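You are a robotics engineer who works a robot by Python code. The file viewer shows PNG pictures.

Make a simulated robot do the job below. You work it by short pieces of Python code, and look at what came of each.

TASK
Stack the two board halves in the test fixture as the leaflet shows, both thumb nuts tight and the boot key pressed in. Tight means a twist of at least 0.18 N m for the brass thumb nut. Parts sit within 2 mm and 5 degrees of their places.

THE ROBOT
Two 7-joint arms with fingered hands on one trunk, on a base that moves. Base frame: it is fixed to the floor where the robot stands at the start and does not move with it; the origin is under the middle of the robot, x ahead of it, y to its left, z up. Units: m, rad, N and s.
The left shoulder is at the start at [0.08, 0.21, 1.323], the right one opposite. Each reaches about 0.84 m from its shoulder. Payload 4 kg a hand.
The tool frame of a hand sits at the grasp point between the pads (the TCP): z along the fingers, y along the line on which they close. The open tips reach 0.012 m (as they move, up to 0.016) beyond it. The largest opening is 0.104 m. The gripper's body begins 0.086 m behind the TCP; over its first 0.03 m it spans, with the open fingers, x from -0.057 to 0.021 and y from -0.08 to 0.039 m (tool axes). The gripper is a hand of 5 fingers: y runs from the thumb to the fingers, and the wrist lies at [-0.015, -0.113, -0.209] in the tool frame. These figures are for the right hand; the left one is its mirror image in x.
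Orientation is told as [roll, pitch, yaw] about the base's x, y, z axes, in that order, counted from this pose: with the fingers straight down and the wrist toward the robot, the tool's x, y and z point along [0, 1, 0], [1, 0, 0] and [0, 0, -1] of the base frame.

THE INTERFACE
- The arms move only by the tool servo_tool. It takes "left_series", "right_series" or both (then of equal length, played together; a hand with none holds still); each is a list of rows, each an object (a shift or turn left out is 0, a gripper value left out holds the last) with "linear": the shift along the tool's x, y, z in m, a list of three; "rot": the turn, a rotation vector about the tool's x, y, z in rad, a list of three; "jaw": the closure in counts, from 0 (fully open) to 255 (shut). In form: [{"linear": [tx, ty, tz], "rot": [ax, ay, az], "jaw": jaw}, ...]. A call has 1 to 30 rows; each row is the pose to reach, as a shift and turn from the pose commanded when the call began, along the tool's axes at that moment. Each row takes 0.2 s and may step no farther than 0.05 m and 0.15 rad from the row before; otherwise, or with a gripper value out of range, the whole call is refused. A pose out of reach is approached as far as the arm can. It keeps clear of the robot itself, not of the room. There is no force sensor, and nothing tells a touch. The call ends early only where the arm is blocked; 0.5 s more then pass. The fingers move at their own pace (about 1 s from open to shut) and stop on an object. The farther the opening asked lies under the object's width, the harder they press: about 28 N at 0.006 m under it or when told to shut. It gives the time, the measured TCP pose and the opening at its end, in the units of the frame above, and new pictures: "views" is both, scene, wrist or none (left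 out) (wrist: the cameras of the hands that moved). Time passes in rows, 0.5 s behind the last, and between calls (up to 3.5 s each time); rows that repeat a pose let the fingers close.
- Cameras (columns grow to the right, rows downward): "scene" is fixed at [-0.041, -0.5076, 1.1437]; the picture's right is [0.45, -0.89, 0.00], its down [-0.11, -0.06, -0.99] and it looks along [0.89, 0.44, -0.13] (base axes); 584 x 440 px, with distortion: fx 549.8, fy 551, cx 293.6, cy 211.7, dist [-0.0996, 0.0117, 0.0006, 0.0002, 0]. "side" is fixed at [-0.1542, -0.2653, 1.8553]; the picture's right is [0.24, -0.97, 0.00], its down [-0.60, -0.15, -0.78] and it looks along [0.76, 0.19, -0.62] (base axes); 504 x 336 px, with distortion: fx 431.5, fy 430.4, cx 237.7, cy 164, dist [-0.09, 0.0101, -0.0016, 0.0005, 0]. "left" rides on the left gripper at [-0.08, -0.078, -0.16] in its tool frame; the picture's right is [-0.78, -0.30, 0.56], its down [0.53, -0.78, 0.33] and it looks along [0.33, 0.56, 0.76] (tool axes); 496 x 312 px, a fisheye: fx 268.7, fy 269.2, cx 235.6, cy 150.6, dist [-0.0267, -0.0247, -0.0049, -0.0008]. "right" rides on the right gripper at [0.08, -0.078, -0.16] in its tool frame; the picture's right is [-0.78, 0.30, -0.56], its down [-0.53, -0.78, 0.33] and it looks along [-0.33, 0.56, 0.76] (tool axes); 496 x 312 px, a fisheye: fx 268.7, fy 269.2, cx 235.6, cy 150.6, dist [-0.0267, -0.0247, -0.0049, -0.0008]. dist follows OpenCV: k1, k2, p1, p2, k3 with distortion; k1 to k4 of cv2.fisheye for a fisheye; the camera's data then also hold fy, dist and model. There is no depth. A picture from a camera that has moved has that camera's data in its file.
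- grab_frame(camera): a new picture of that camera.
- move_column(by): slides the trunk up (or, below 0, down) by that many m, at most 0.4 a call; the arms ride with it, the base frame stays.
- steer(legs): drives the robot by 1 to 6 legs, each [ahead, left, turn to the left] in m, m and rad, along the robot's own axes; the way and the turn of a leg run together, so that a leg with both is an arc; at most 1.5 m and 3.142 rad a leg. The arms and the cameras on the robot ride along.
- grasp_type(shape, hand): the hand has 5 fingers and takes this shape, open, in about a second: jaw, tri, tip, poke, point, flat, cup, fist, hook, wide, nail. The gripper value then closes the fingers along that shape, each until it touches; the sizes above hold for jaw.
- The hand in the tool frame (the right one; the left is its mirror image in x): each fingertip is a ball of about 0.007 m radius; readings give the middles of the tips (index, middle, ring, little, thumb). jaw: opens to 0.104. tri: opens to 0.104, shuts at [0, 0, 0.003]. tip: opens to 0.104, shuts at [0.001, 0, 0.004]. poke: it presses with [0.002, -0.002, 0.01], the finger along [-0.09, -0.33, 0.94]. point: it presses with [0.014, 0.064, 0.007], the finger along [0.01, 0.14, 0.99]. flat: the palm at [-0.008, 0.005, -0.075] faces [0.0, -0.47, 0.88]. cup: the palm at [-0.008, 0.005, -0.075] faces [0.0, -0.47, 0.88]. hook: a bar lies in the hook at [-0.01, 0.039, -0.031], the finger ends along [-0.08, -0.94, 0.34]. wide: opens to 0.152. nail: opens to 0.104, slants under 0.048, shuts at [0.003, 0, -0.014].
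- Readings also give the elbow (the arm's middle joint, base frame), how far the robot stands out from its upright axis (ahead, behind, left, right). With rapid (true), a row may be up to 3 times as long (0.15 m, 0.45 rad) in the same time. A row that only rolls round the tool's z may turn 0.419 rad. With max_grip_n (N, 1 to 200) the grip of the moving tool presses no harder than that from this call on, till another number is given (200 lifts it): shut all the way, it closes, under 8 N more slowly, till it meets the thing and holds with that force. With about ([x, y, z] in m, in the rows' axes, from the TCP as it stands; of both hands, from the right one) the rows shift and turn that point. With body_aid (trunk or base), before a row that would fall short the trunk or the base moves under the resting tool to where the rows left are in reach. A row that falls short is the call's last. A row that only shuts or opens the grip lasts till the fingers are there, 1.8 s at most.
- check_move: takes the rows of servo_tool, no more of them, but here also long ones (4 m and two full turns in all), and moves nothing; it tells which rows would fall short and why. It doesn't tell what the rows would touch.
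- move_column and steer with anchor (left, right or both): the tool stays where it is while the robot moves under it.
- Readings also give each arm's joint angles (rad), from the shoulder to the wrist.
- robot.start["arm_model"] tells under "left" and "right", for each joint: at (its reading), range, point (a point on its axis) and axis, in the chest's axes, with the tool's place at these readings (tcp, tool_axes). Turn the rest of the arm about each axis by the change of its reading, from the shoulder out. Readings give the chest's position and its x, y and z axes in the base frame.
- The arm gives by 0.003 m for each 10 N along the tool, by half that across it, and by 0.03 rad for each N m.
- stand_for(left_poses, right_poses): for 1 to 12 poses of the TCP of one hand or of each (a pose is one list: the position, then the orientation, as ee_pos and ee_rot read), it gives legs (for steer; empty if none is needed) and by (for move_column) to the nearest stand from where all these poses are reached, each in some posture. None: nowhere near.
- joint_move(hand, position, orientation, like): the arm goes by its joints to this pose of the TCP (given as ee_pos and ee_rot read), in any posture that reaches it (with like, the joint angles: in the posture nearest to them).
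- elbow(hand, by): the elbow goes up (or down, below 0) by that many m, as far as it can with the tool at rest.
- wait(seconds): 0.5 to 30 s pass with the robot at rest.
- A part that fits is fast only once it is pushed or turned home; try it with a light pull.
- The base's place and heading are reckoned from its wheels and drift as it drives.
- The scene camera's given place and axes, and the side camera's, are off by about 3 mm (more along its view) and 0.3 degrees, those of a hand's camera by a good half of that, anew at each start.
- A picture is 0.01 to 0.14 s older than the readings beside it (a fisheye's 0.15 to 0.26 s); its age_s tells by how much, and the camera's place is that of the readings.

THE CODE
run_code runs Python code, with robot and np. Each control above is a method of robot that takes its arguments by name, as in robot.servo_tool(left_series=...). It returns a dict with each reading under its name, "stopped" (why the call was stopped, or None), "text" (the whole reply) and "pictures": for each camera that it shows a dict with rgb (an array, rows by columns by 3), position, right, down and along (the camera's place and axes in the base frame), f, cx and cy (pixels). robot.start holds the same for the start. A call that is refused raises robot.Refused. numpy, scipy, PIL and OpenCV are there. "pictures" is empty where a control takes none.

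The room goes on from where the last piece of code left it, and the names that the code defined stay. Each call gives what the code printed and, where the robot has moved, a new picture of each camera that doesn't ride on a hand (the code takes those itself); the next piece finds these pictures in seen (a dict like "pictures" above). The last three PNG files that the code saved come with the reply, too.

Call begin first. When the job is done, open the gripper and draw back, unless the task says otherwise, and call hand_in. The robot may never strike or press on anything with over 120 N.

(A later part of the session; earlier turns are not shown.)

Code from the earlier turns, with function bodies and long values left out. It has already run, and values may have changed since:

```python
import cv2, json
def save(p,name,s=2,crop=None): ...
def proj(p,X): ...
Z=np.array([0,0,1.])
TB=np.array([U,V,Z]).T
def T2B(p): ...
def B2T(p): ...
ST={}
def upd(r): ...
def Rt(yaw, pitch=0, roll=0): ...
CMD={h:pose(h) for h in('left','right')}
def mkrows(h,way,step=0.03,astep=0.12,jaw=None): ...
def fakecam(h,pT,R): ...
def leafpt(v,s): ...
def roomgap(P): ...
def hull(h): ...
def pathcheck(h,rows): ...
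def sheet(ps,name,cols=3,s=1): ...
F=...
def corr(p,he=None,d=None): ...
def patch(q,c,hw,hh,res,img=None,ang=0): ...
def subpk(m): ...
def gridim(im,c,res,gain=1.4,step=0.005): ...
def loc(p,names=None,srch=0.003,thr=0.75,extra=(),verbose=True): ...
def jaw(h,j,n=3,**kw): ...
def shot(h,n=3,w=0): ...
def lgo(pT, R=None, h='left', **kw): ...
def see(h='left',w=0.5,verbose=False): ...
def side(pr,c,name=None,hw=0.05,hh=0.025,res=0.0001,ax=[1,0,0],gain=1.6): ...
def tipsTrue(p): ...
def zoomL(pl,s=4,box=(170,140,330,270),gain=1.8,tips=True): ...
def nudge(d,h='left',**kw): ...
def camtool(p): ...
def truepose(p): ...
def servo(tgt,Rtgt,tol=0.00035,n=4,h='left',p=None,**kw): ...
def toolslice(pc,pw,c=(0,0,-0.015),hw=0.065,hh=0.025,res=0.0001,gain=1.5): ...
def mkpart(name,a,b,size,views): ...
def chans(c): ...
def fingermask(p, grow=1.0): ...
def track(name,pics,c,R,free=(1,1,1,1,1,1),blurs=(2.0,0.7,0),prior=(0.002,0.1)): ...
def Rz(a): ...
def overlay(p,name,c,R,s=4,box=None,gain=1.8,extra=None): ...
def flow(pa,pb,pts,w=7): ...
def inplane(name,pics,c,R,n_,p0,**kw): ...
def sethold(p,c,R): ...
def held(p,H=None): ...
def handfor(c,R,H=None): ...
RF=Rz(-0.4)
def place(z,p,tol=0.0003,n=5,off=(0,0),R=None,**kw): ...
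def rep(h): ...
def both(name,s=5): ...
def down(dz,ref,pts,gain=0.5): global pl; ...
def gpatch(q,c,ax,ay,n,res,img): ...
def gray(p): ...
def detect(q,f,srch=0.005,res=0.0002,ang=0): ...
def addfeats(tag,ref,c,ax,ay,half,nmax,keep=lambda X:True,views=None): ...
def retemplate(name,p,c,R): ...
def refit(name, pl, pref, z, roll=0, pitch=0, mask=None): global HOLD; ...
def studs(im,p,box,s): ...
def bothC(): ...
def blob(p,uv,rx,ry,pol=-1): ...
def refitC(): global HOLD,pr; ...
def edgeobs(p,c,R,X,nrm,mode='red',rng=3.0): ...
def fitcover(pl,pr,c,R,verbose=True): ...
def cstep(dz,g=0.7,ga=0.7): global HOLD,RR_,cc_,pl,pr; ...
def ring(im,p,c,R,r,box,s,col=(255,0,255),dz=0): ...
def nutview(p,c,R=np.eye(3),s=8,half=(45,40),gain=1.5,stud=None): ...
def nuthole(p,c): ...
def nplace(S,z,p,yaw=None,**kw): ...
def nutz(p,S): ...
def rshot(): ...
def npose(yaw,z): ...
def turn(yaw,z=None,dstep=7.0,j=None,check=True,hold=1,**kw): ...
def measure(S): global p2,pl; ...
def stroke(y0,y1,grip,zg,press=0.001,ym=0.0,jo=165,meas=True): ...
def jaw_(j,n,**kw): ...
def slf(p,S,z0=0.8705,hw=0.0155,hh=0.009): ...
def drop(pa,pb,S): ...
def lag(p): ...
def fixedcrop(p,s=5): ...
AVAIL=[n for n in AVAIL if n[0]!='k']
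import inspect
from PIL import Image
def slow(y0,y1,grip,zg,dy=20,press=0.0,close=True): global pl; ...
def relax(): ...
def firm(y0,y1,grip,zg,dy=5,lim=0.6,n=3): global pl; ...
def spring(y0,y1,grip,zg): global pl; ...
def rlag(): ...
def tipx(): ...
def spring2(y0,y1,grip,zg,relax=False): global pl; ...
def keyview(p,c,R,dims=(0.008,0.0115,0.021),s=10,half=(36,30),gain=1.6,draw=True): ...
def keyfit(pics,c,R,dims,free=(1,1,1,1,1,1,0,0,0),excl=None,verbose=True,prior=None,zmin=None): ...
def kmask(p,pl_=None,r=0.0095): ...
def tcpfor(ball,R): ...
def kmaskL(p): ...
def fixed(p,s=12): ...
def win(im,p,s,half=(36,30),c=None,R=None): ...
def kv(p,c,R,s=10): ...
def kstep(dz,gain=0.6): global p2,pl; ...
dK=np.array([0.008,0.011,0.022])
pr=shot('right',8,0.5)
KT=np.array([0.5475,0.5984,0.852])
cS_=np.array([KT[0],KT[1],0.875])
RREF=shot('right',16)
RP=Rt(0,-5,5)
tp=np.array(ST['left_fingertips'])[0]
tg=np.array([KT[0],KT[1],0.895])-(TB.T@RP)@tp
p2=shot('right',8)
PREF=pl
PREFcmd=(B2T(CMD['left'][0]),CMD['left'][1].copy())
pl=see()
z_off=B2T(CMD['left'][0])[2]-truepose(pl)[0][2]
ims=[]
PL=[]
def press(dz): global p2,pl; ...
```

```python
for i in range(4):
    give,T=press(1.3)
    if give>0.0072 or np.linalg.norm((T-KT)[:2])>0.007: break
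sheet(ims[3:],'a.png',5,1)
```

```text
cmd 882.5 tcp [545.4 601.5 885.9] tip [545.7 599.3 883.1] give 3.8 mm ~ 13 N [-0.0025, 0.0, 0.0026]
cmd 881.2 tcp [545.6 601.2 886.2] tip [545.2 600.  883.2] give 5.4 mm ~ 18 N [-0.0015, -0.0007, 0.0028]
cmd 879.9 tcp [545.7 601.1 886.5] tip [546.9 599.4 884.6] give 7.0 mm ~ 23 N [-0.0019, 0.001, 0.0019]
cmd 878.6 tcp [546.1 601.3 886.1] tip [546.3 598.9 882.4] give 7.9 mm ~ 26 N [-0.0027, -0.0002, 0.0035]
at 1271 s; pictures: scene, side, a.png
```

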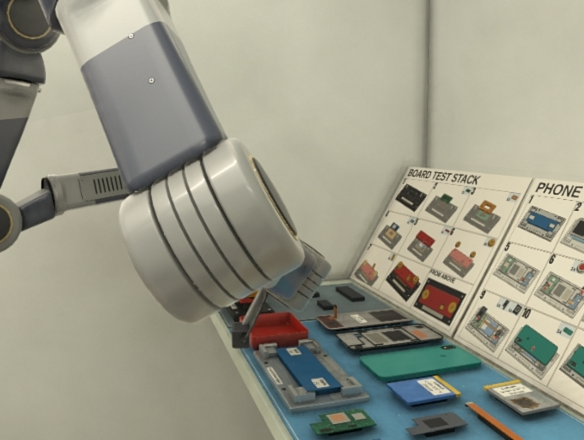

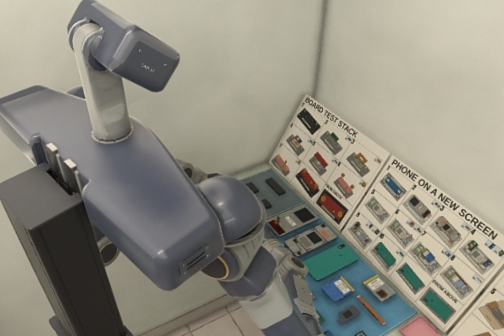

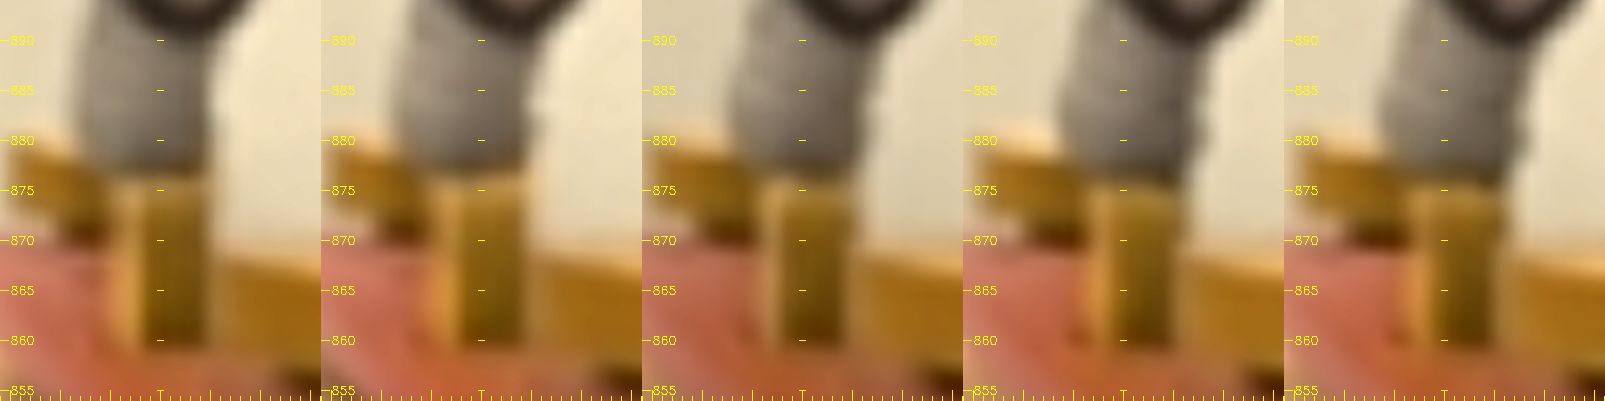

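```python
nudge([0,0,9],step=0.002);lgo(PREFcmd[0],PREFcmd[1],step=0.004)
pl=shot('left',8,0.5);loc(pl,AVAIL,verbose=False,srch=0.004);p2=shot('right',16);p2['d']=pr['d']
c0=[KT[0],KT[1],0.870]
A_=side(RREF,c0,hw=0.02,hh=0.016,res=0.00005,gain=1.5);B_=side(p2,c0,hw=0.02,hh=0.016,res=0.00005,gain=1.5)
sheet([A_,B_],'a.png',2,1)
sheet([kv(PREF,cS_,RF),kv(pl,cS_,RF),keyview(PREF,cS_,RF,dK,draw=False),keyview(pl,cS_,RF,dK,draw=False)],'b.png',2,1)
def shift2(pa,pb,c,hw,hh):
    def sl(p,hw,hh):
        q=corr(p);res=0.0001;nx=int(hw/res);ny=int(hh/res);G=np.array(c)+(np.arange(-nx,nx+1)*res)[None,:,None]*np.array([1,0,0])-(np.arange(-ny,ny+1)*res)[:,None,None]*Z
        uv=proj(q,T2B(G.reshape(-1,3))).reshape(2*ny+1,2*nx+1,2).astype(np.float32);return cv2.remap(p['rgbf'].astype(np.float32),uv[...,0],uv[...,1],cv2.INTER_CUBIC)
    x,y,s=subpk(cv2.matchTemplate(sl(pb,hw+0.003,hh+0.003),sl(pa,hw,hh),cv2.TM_CCOEFF_NORMED));return round((x-30)*.1,2),round(-(y-30)*.1,2),round(float(s),3)
print('key top',shift2(RREF,p2,[KT[0],KT[1],0.8745],0.006,0.0035),'nut',shift2(RREF,p2,[KT[0]+0.022,KT[1],0.863],0.014,0.009),'cover',shift2(RREF,p2,[KT[0]-0.018,KT[1],0.866],0.008,0.008))
```

```text
key top (np.float64(0.4), np.float64(0.59), 0.911) nut (np.float64(0.36), np.float64(0.38), 0.998) cover (np.float64(0.35), np.float64(0.71), 0.991)
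at 1275 s; pictures: scene, side, a.png, b.png
```

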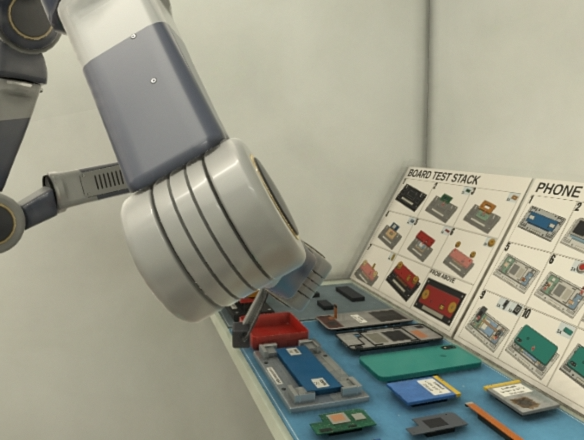

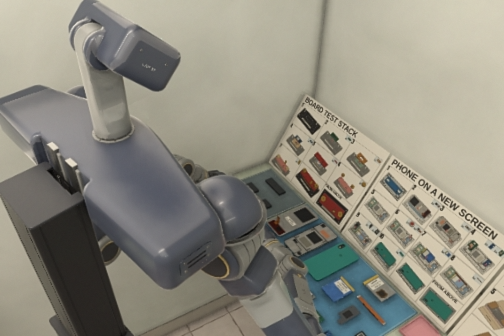

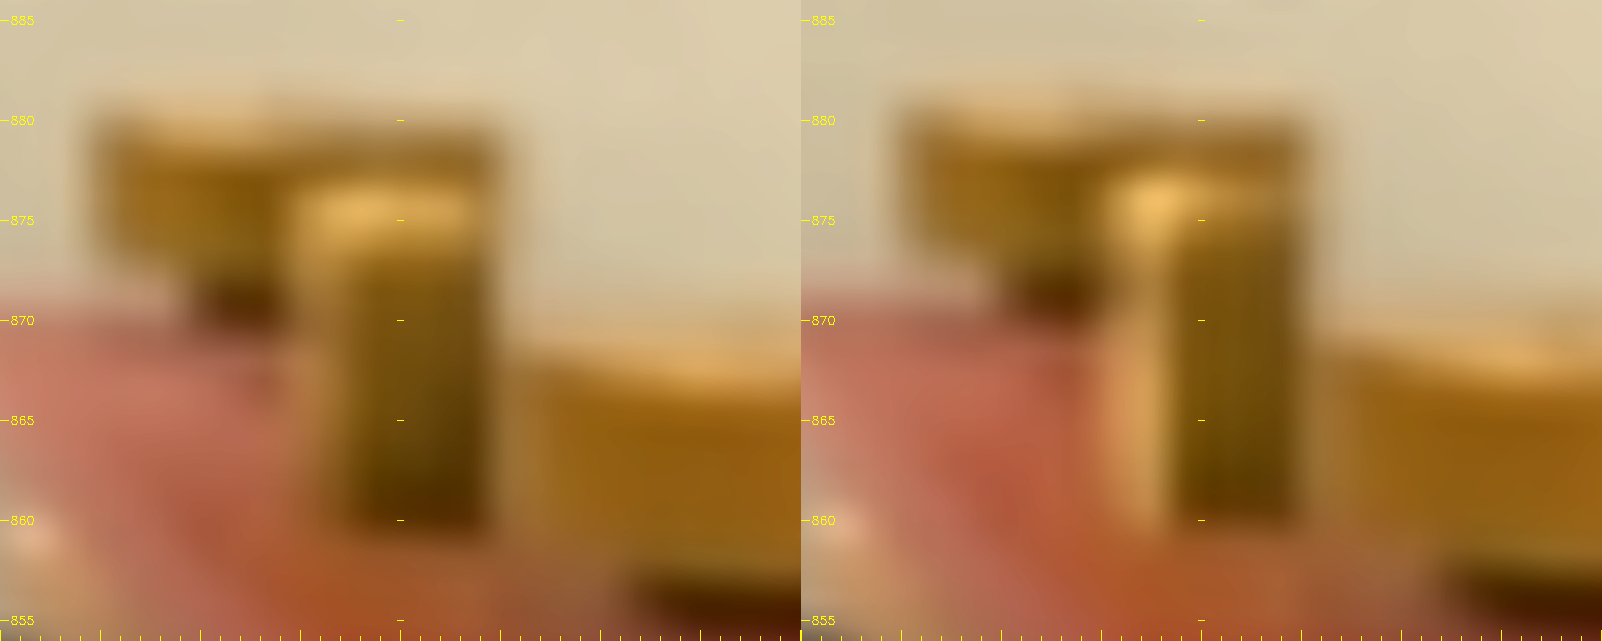

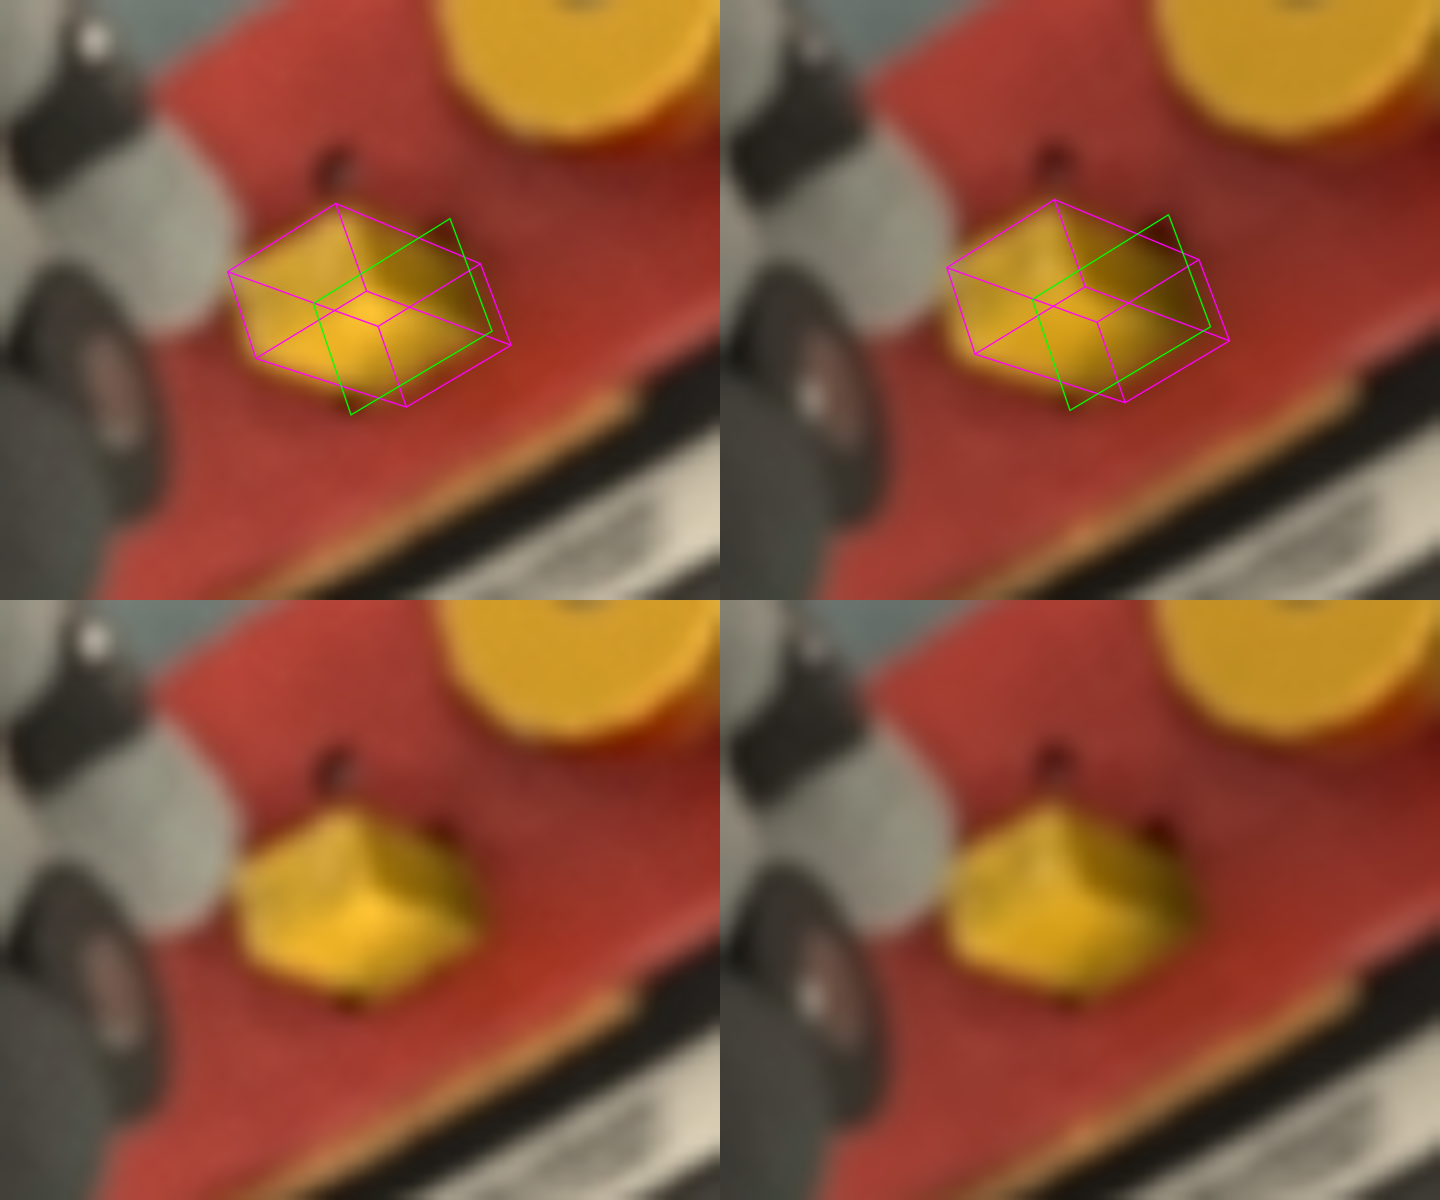

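```python
lgo([0.56,0.62,0.93],Rt(0,0,0),step=0.02);lgo([0.626,0.676,0.90],step=0.03);lgo([0.626,0.676,0.858],step=0.02)
pl=shot('left',10,0.5);loc(pl,AVAIL,verbose=False,srch=0.004);KW2=pl;print(B2T(corr(pl)['position']))
a_=gridim(patch(corr(pl),[0.5475,0.5983,0.875],0.015,0.012,0.00004),[0.5475,0.5983,0.875],0.00004,gain=1.5)
b_=gridim(patch(corr(pl),[0.5475,0.5983,0.860],0.015,0.012,0.00004),[0.5475,0.5983,0.860],0.00004,gain=1.5)
sheet([a_,b_],'a.png',2,1)
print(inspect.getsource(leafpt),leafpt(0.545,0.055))
lgo([0.70,0.62,0.90],step=0.03)
lgo([0.80,0.575,0.895],Rt(0,-8,0),step=0.03,m=-0.06) if False else None
for pT,R in(([0.76,0.60,0.90],Rt(0,0,0)),([0.78,0.63,0.87],Rt(0,-15,0)),([0.78,0.64,0.86],Rt(0,-25,0))):
    q=fakecam('left',T2B(pT),R);uv=proj(q,T2B(leafpt(0.545,0.055)));rows=mkrows('left',[(T2B(pT),R)],0.03,0.1);g,ga,ag,em,qq=pathcheck('left',rows)
    print(pT,uv.round(0),np.linalg.norm(T2B(leafpt(0.545,0.055))-q['position']).round(3),g.round(3),ga.round(3),round(ag,3),round(em,4))
```

```text
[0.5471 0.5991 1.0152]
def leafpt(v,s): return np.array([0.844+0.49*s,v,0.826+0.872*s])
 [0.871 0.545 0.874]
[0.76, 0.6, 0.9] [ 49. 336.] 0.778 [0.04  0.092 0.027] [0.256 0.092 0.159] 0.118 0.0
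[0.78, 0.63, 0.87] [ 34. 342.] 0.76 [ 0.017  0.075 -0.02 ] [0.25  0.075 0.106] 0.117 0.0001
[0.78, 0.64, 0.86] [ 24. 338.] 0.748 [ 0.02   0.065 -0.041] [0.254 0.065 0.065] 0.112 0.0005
at 1280 s; pictures: scene, side, a.png
```

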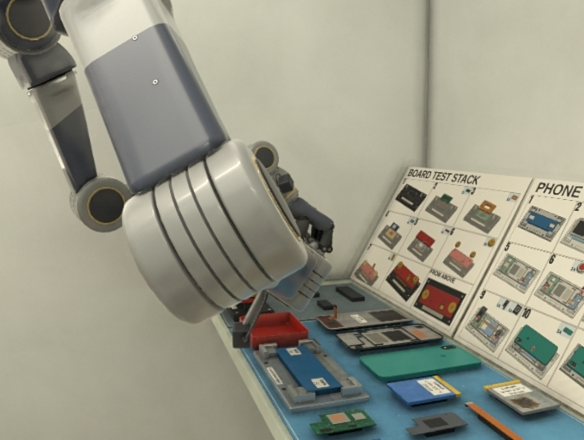

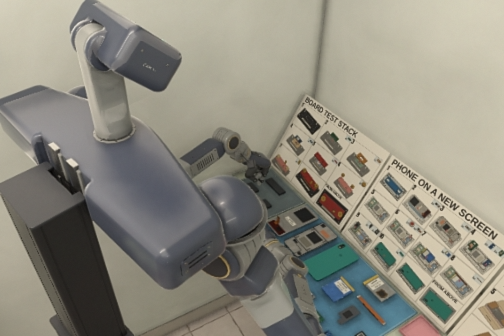

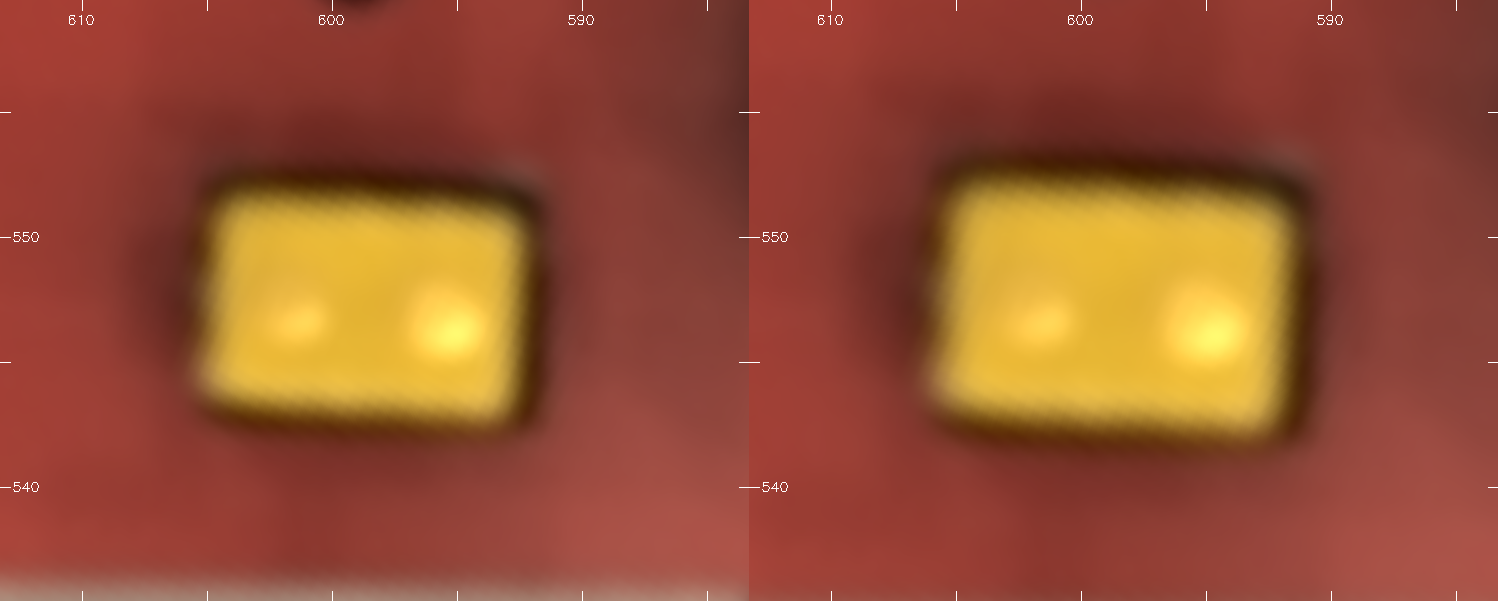

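```python
LP=leafpt(0.545,0.055)
cands=[]
for u_ in(0.77,0.79,0.81):
  for v_ in(0.60,0.62,0.64,0.66):
    for z_ in(0.875,0.89):
      for pit in(0,-15,-30):
        pT=[u_,v_,z_];R=Rt(0,pit,0);q=fakecam('left',pT,R);uv=proj(q,T2B(LP));d=T2B(LP)-q['position']
        H=hull('left');H=H[:].copy();H[:8,1]=np.clip(H[:8,1],-0.055,0.041);P=np.c_[B2T(T2B(pT)+H[:,:3]@R.T),H[:,3]];g=roomgap(P)
        if g[:2].min()>0.015 and (P[:,2]-P[:,3]).min()>0.845 and 200<uv[0]<440 and 45<uv[1]<260: cands.append((np.linalg.norm(d),pT,pit,uv.round(0),g.round(3)))
cands.sort(key=lambda x:x[0])
for c_ in cands[:10]: print(c_)
```

```text
(np.float64(0.22346515614366563), [0.81, 0.62, 0.875], -15, array([301.,  96.]), array([ 0.017,  0.085, -0.012]))
(np.float64(0.2239122060324377), [0.81, 0.64, 0.875], -15, array([321.,  83.]), array([ 0.017,  0.065, -0.012]))
(np.float64(0.22432606647467443), [0.81, 0.62, 0.89], 0, array([300.,  94.]), array([0.02 , 0.085, 0.017]))
(np.float64(0.2247714040975854), [0.81, 0.64, 0.89], 0, array([319.,  80.]), array([0.02 , 0.065, 0.017]))
(np.float64(0.22480363878352336), [0.81, 0.6, 0.875], -15, array([282., 110.]), array([ 0.017,  0.105, -0.012]))
(np.float64(0.2256594427450357), [0.81, 0.6, 0.89], 0, array([280., 107.]), array([0.02 , 0.105, 0.017]))
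(np.float64(0.22613419911705715), [0.81, 0.66, 0.875], -15, array([340.,  69.]), array([ 0.017,  0.045, -0.012]))
(np.float64(0.22632716164879546), [0.79, 0.62, 0.875], 0, array([282.,  69.]), array([0.03 , 0.085, 0.002]))
(np.float64(0.22676856947116808), [0.79, 0.64, 0.875], 0, array([301.,  56.]), array([0.03 , 0.065, 0.002]))
(np.float64(0.2269849865079187), [0.81, 0.66, 0.89], 0, array([338.,  67.]), array([0.02 , 0.045, 0.017]))
at 1280 s; pictures: none, as the robot has not moved
```

```python
LV=[]
for pT in([0.80,0.62,0.895],[0.80,0.60,0.893],[0.79,0.585,0.90],[0.795,0.635,0.892]):
    lgo(pT,Rt(0,0,0),step=0.025,m=-0.03) if True else None
    p=shot('left',8,0.5);loc(p,AVAIL,verbose=False,srch=0.004);LV.append(p)
lgo([0.70,0.62,0.91],step=0.03,m=-0.03)
res=0.0001
def lslice(p,v0=0.625,s0=0.105,w=0.14,hh=0.10):
    xs=np.arange(int(w/res))*res;ys=np.arange(int(hh/res))*res
    G=leafpt(v0,s0)+xs[None,:,None]*np.array([0,-1,0])+ys[:,None,None]*np.array([-0.49,0,-0.872])
    uv=proj(corr(p),T2B(G.reshape(-1,3))).reshape(len(ys),len(xs),2).astype(np.float32);return cv2.remap(p['rgbf'].astype(np.float32),uv[...,0],uv[...,1],cv2.INTER_CUBIC)
sl=[lslice(p) for p in LV];ref=sl[0];acc=[]
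for s_ in sl:
    Wm=np.eye(2,3,dtype=np.float32)
    try: _,Wm=cv2.findTransformECC(cv2.GaussianBlur(ref[...,0],(0,0),3),cv2.GaussianBlur(s_[...,0],(0,0),3),Wm,cv2.MOTION_AFFINE,(3,60,1e-5),None,1)
    except Exception as e: print(e)
    w_=cv2.warpAffine(s_,Wm,(ref.shape[1],ref.shape[0]),flags=cv2.INTER_LINEAR|cv2.WARP_INVERSE_MAP,borderMode=cv2.BORDER_REPLICATE);acc.append(w_*ref.mean()/w_.mean())
LF=np.mean(acc,0);LFs=LF+1.5*(LF-cv2.GaussianBlur(LF,(0,0),9))
Image.fromarray(np.clip(LFs*1.6,0,255).astype(np.uint8)).save('a.png')
```

```text
at 1288 s; pictures: scene, side, a.png
```

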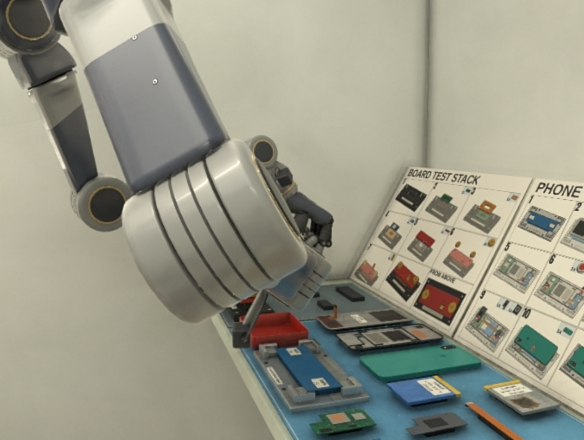

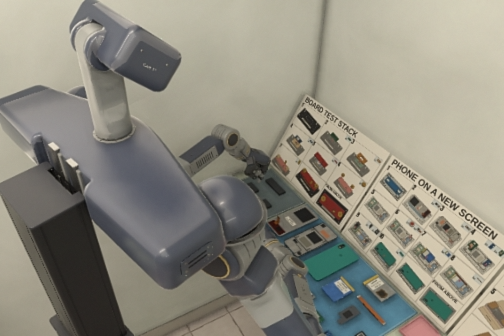

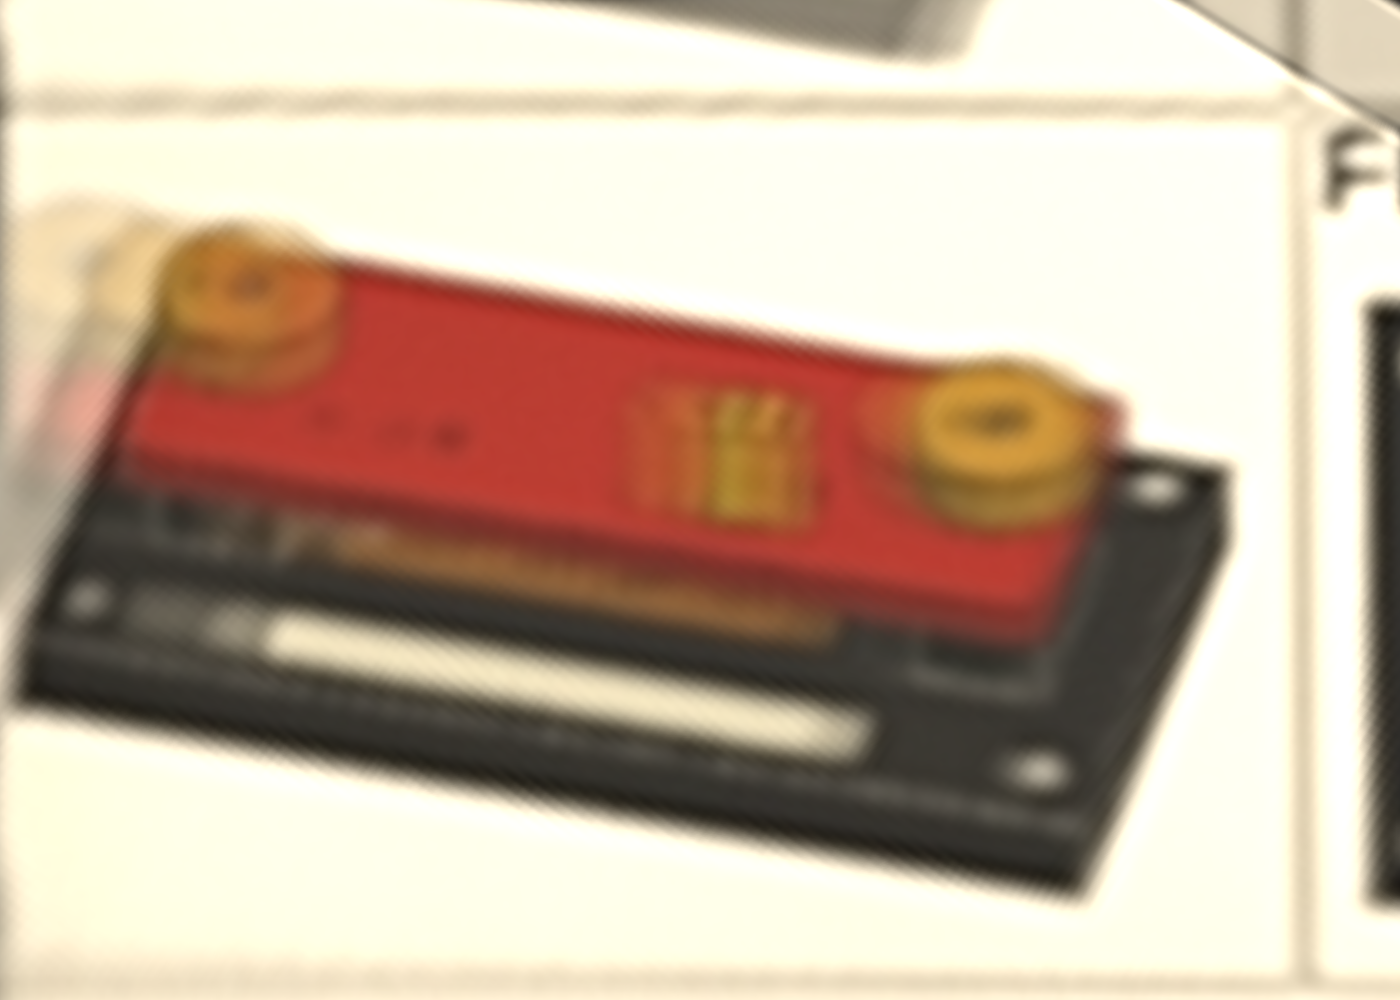

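```python
M_=np.zeros(ref.shape[:2],np.uint8);M_[200:930,330:1260]=1
acc=[]
for s_ in sl:
    Wm=np.eye(2,3,dtype=np.float32)
    x,y,sc=subpk(cv2.matchTemplate(s_[150:950,280:1310,0],ref[200:900,330:1260,0],cv2.TM_CCOEFF_NORMED));Wm[0,2]=x-50;Wm[1,2]=y-50
    try:
        W0=Wm.copy();W0[:,2]+=[330,200]
        cc_,W0=cv2.findTransformECC(ref[200:900,330:1260,0].copy(),s_[...,0].copy(),W0,cv2.MOTION_AFFINE,(3,60,1e-5),None,5)
        Wm=W0.copy();Wm[:,2]=W0[:,2]-W0[:,:2]@[330,200]
    except Exception as e: print(e)
    print(Wm.round(3).tolist(),sc)
    w_=cv2.warpAffine(s_,Wm,(ref.shape[1],ref.shape[0]),flags=cv2.INTER_LINEAR|cv2.WARP_INVERSE_MAP,borderMode=cv2.BORDER_REPLICATE);acc.append(w_*ref[M_>0].mean()/w_[M_>0].mean())
LF=np.mean(acc,0);LFs=LF+1.5*(LF-cv2.GaussianBlur(LF,(0,0),9))
Image.fromarray(np.clip(LFs*1.6,0,255).astype(np.uint8)).save('a.png')
Image.fromarray(cv2.resize(np.clip(LFs[320:620,640:1140]*2.0,0,255).astype(np.uint8),None,fx=3,fy=3,interpolation=cv2.INTER_CUBIC)).save('b.png')
print([(k,F[k][0]) for k in('s1','s2','s3','s4')])
```

```text
[[1.0, -0.0, 0.039000000804662704], [-0.0, 1.0, 0.026000000536441803]] 0.99999994
[[1.0, -0.0020000000949949026, 1.0570000410079956], [0.0, 1.0, -0.24400000274181366]] 0.9991673
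[[0.996999979019165, -0.003000000026077032, 6.343999862670898], [0.0010000000474974513, 0.9980000257492065, 1.7059999704360962]] 0.9989581
[[1.0010000467300415, 0.0020000000949949026, -2.6700000762939453], [-0.0, 1.0, 0.6499999761581421]] 0.9992742
[('s1', array([0.5882, 0.689 , 0.8378])), ('s2', array([0.5872, 0.5526, 0.8386])), ('s3', array([0.528 , 0.6892, 0.8379])), ('s4', array([0.527 , 0.5529, 0.8382]))]
at 1288 s; pictures: a.png, b.png
```

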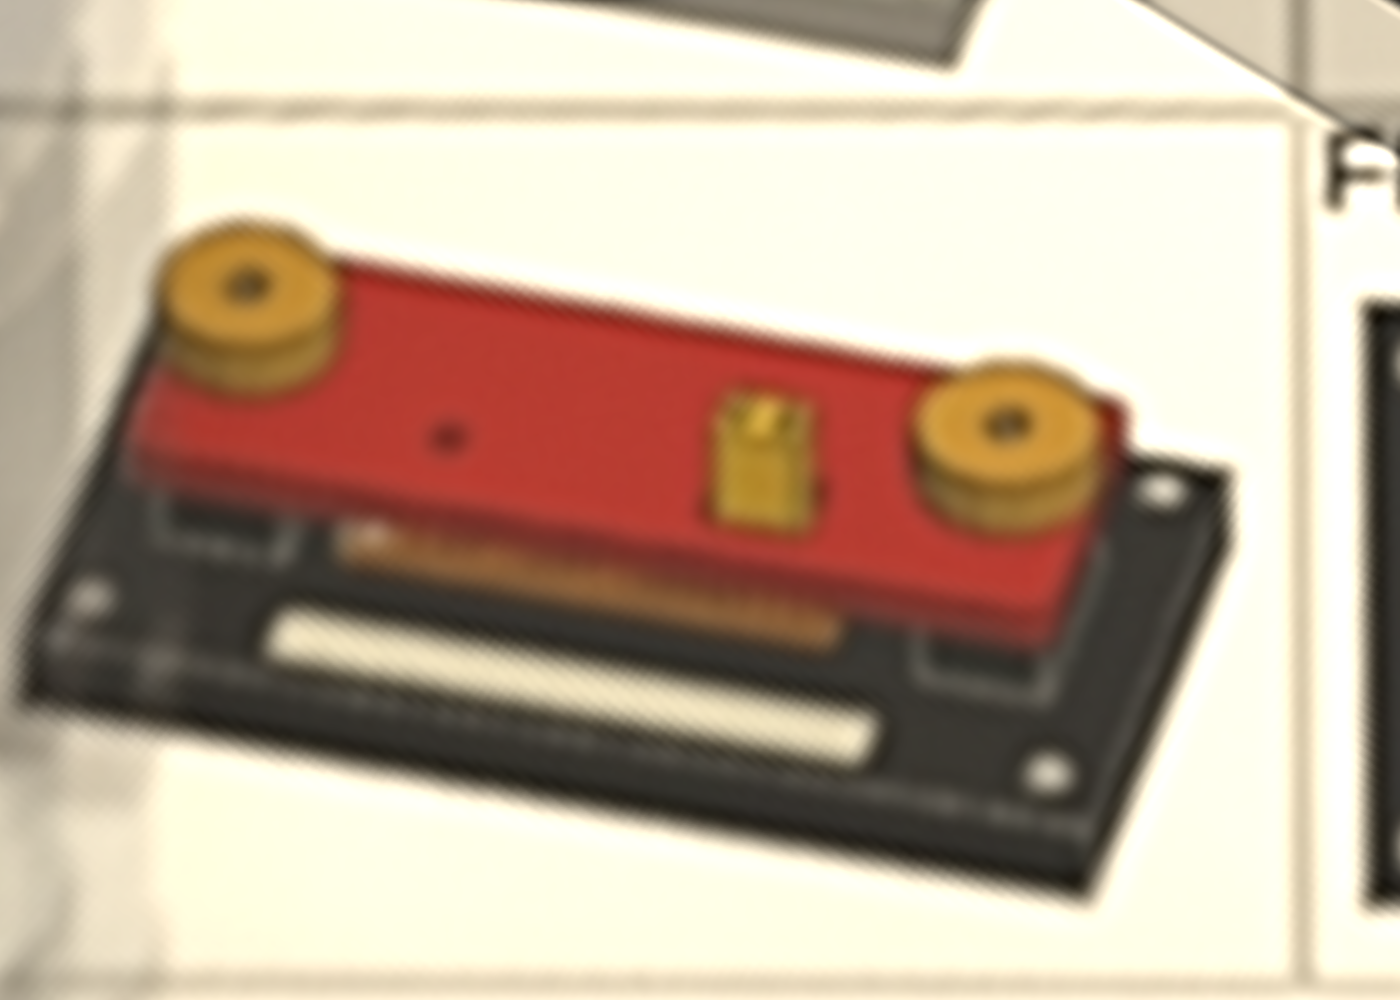

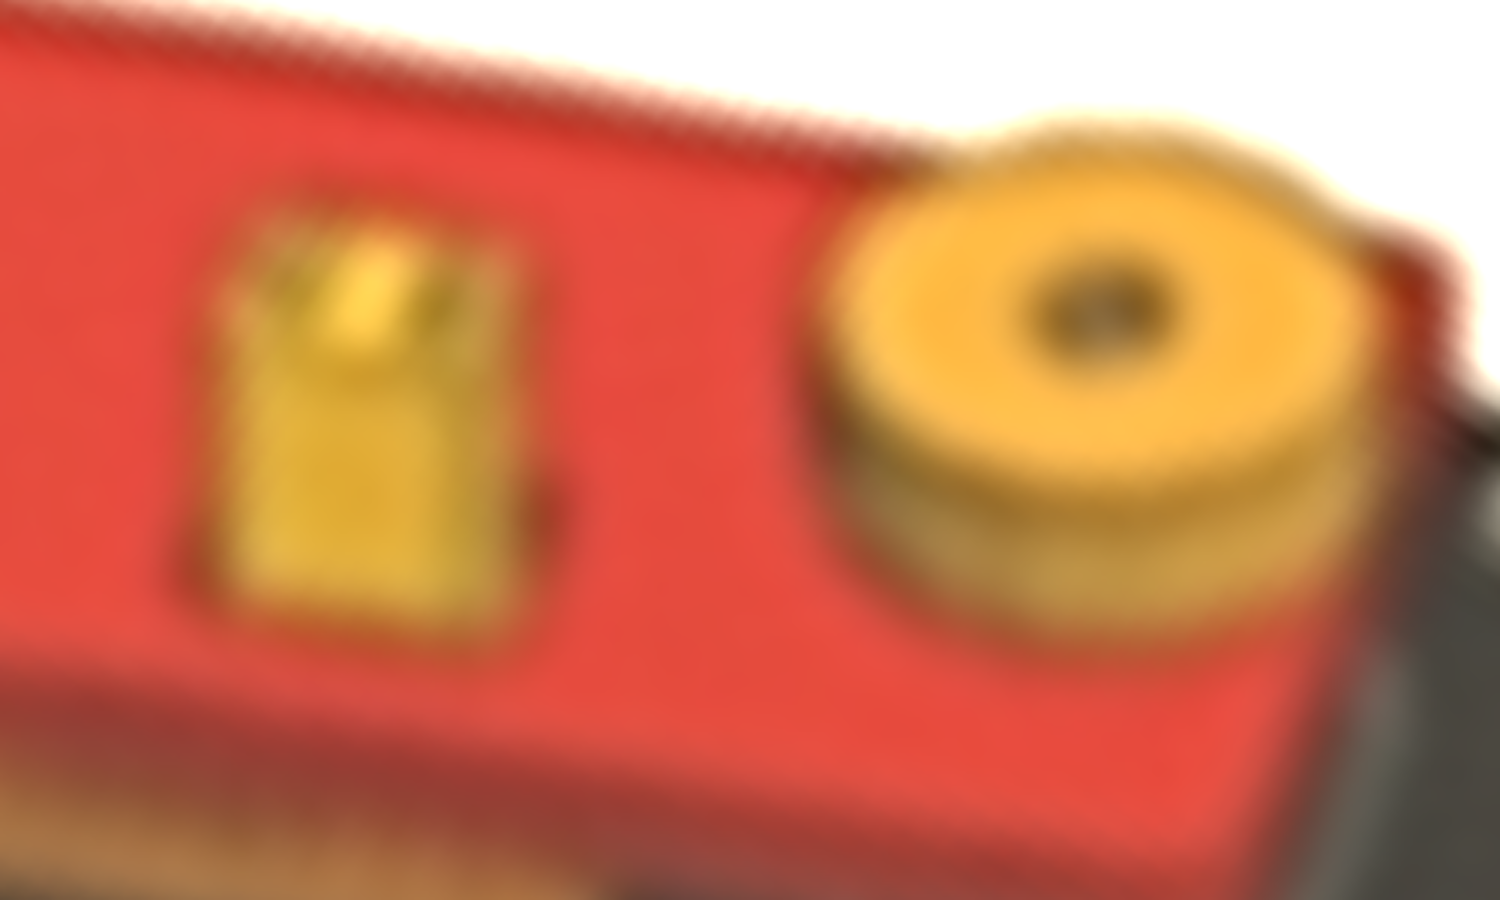

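```python
lgo([0.56,0.61,0.935],Rt(-3,-2,0),step=0.03)
upd(robot.grasp_type(shape='tip',hand='left'))
jaw('left',200,5,max_grip_n=3)
cKey=np.array([0.5472,0.5987,0.8748]);RG_=Rt(-3,-2,0)
pl=see();pl=servo(tcpfor(cKey+[0,0,0.014],RG_),RG_,p=pl,n=2,tol=0.0005,step=0.01)
pl=servo(tcpfor(cKey+[0,0,-0.0035],RG_),RG_,p=pl,n=3,tol=0.0005,step=0.003)
print(((tipsTrue(pl)[[0,4]]-cKey)*1000).round(1))
P0=pl;p2=shot('right',8);p2['d']=pr['d'];R0_=p2
jaw('left',255,3,max_grip_n=3);pl=see();P1=pl;p2=shot('right',8);p2['d']=pr['d'];R1p=p2
print(((tipsTrue(pl)[[0,4]]-cKey)*1000).round(1))
sheet([keyview(p,cKey,Rz(-4),dK,gain=2.4,s=9) for p in(P0,P1)]+[side(p,[KT[0],KT[1],0.872],hw=0.022,hh=0.018,res=0.00007,gain=1.8) for p in(R0_,R1p)],'a.png',2,1)
```

```text
left jaw 200 gap 0.0198 [[-0.0014, 0.0178, 0.0042], [0.0097, -0.0032, -0.0473], [0.0245, -0.0074, -0.0548], [0.0372, -0.0087, -0.0621], [0.0, -0.019, 0.0018]]
  seen left [558.29 610.58 934.23] [-2.8 -2.  -0.2] cmd-true [ 1.71 -0.58  0.77]
  seen left [547.13 598.34 891.94] [-3.3 -2.   0.2] cmd-true [ 1.97 -0.03  1.14]
  seen left [548.04 598.41 892.61] [-2.8 -1.9 -0.3] cmd-true [1.32 0.46 0.84]
  seen left [547.82 598.9  875.14] [-2.8 -2.4  0.1] cmd-true [0.88 0.45 0.51]
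  seen left [546.24 598.62 874.91] [-3.3 -1.8  0.2] cmd-true [2.03 0.72 0.41]
  seen left [547.36 599.58 874.23] [-2.8 -1.7 -0.3] cmd-true [2.06 0.02 0.99]
[[ 18.   -1.4  -4.2]
 [-18.8   1.8  -2.9]]
left jaw 255 gap 0.0029 [[-0.0008, 0.0085, 0.0041], [0.0093, -0.0045, -0.053], [0.0256, -0.006, -0.0605], [0.0372, -0.0077, -0.0658], [-0.0002, -0.0096, 0.0036]]
  seen left [547.51 599.31 874.07] [-2.8 -1.7 -0.3] cmd-true [1.92 0.29 1.15]
[[ 8.9 -0.6 -4.6]
 [-9.2  0.9 -4.6]]
at 1303 s; pictures: scene, side, a.png
```

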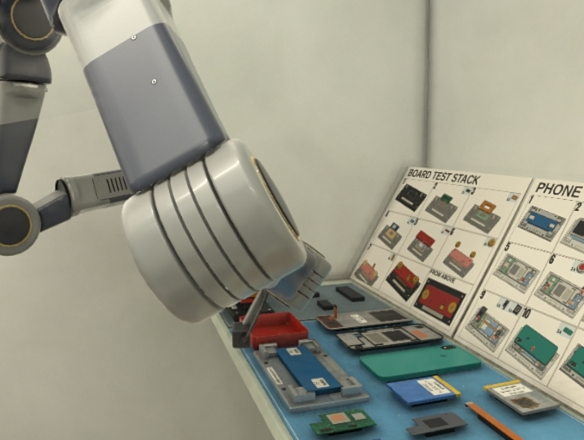

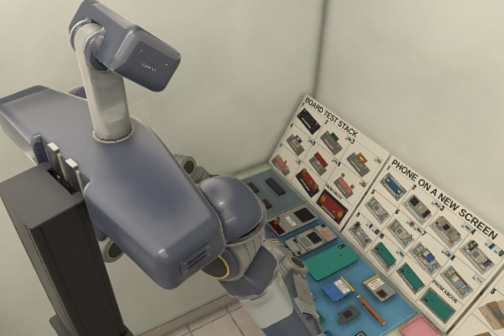

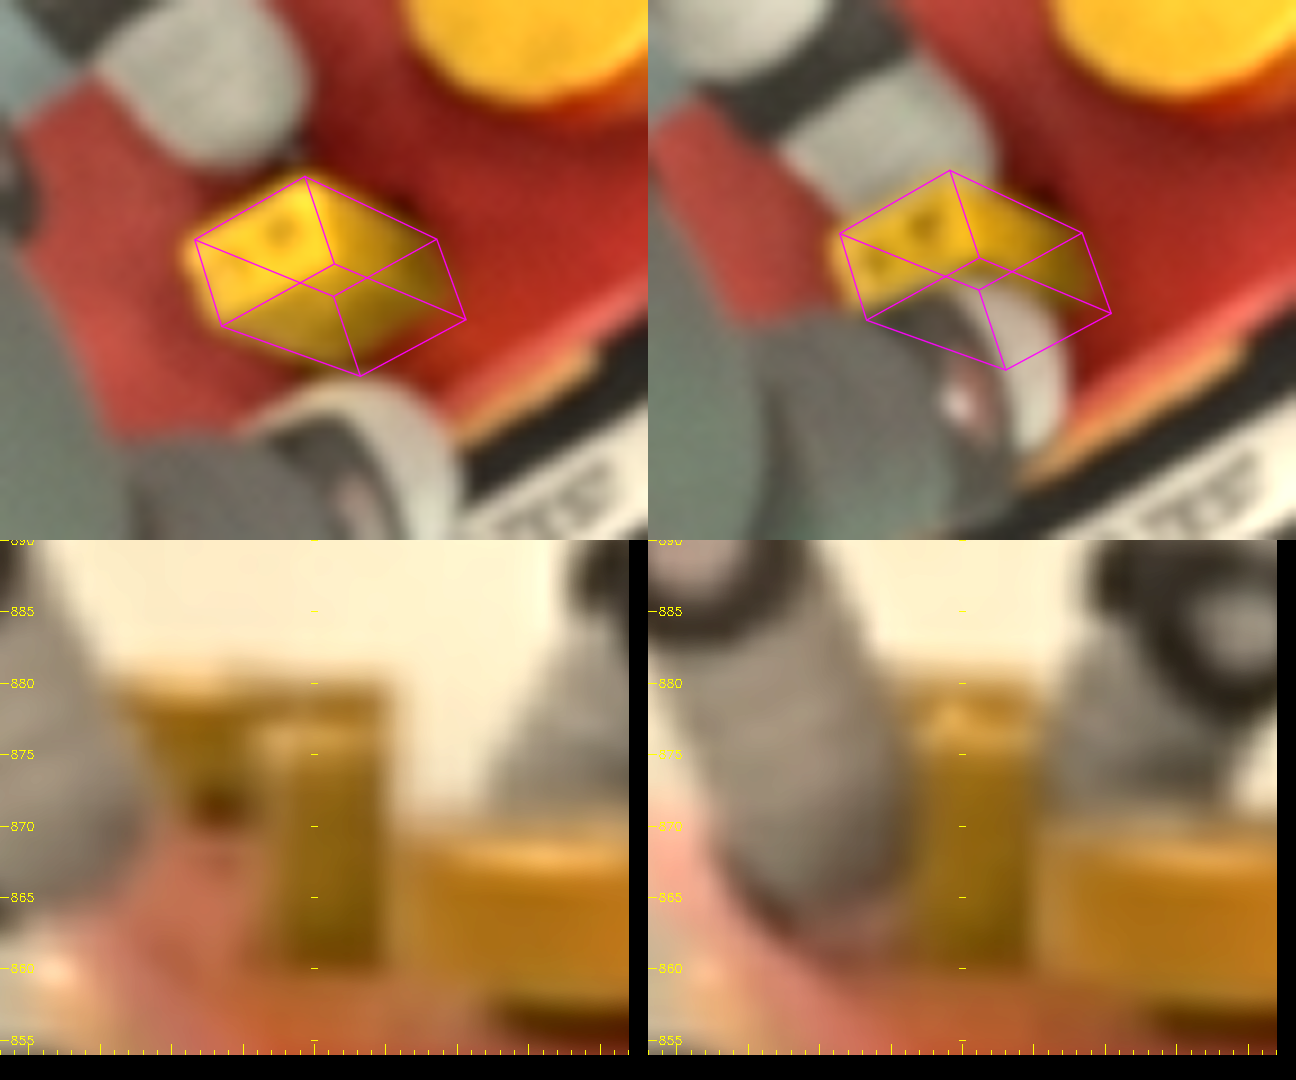

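```python
Ls=[P1];Rs_=[R1p]
for i in range(2):
    nudge([0,0,1.5],step=0.0008);pl=see();p2=shot('right',8);p2['d']=pr['d'];Ls.append(pl);Rs_.append(p2);print(tipx(),ST['left_finger_gap'])
sheet([keyview(p,cKey,Rz(-4),dK,gain=2.4,s=9) for p in Ls]+[side(p,[KT[0],KT[1],0.872],hw=0.022,hh=0.018,res=0.00007,gain=1.8) for p in Rs_],'a.png',3,1)
```

```text
seen left [548.05 598.48 876.69] [-2.8 -1.7 -0.3] cmd-true [1.37 1.13 0.03]
[[-0.8, 8.5, 4.1], [9.3, -4.5, -53.0], [-0.2, -9.6, 3.6]] 0.0029
  seen left [547.95 598.83 878.37] [-2.8 -1.6 -0.3] cmd-true [ 1.47  0.78 -0.15]
[[-0.8, 8.5, 4.1], [9.3, -4.5, -53.0], [-1.3, -9.9, 3.3]] 0.002
at 1306 s; pictures: scene, side, a.png
```

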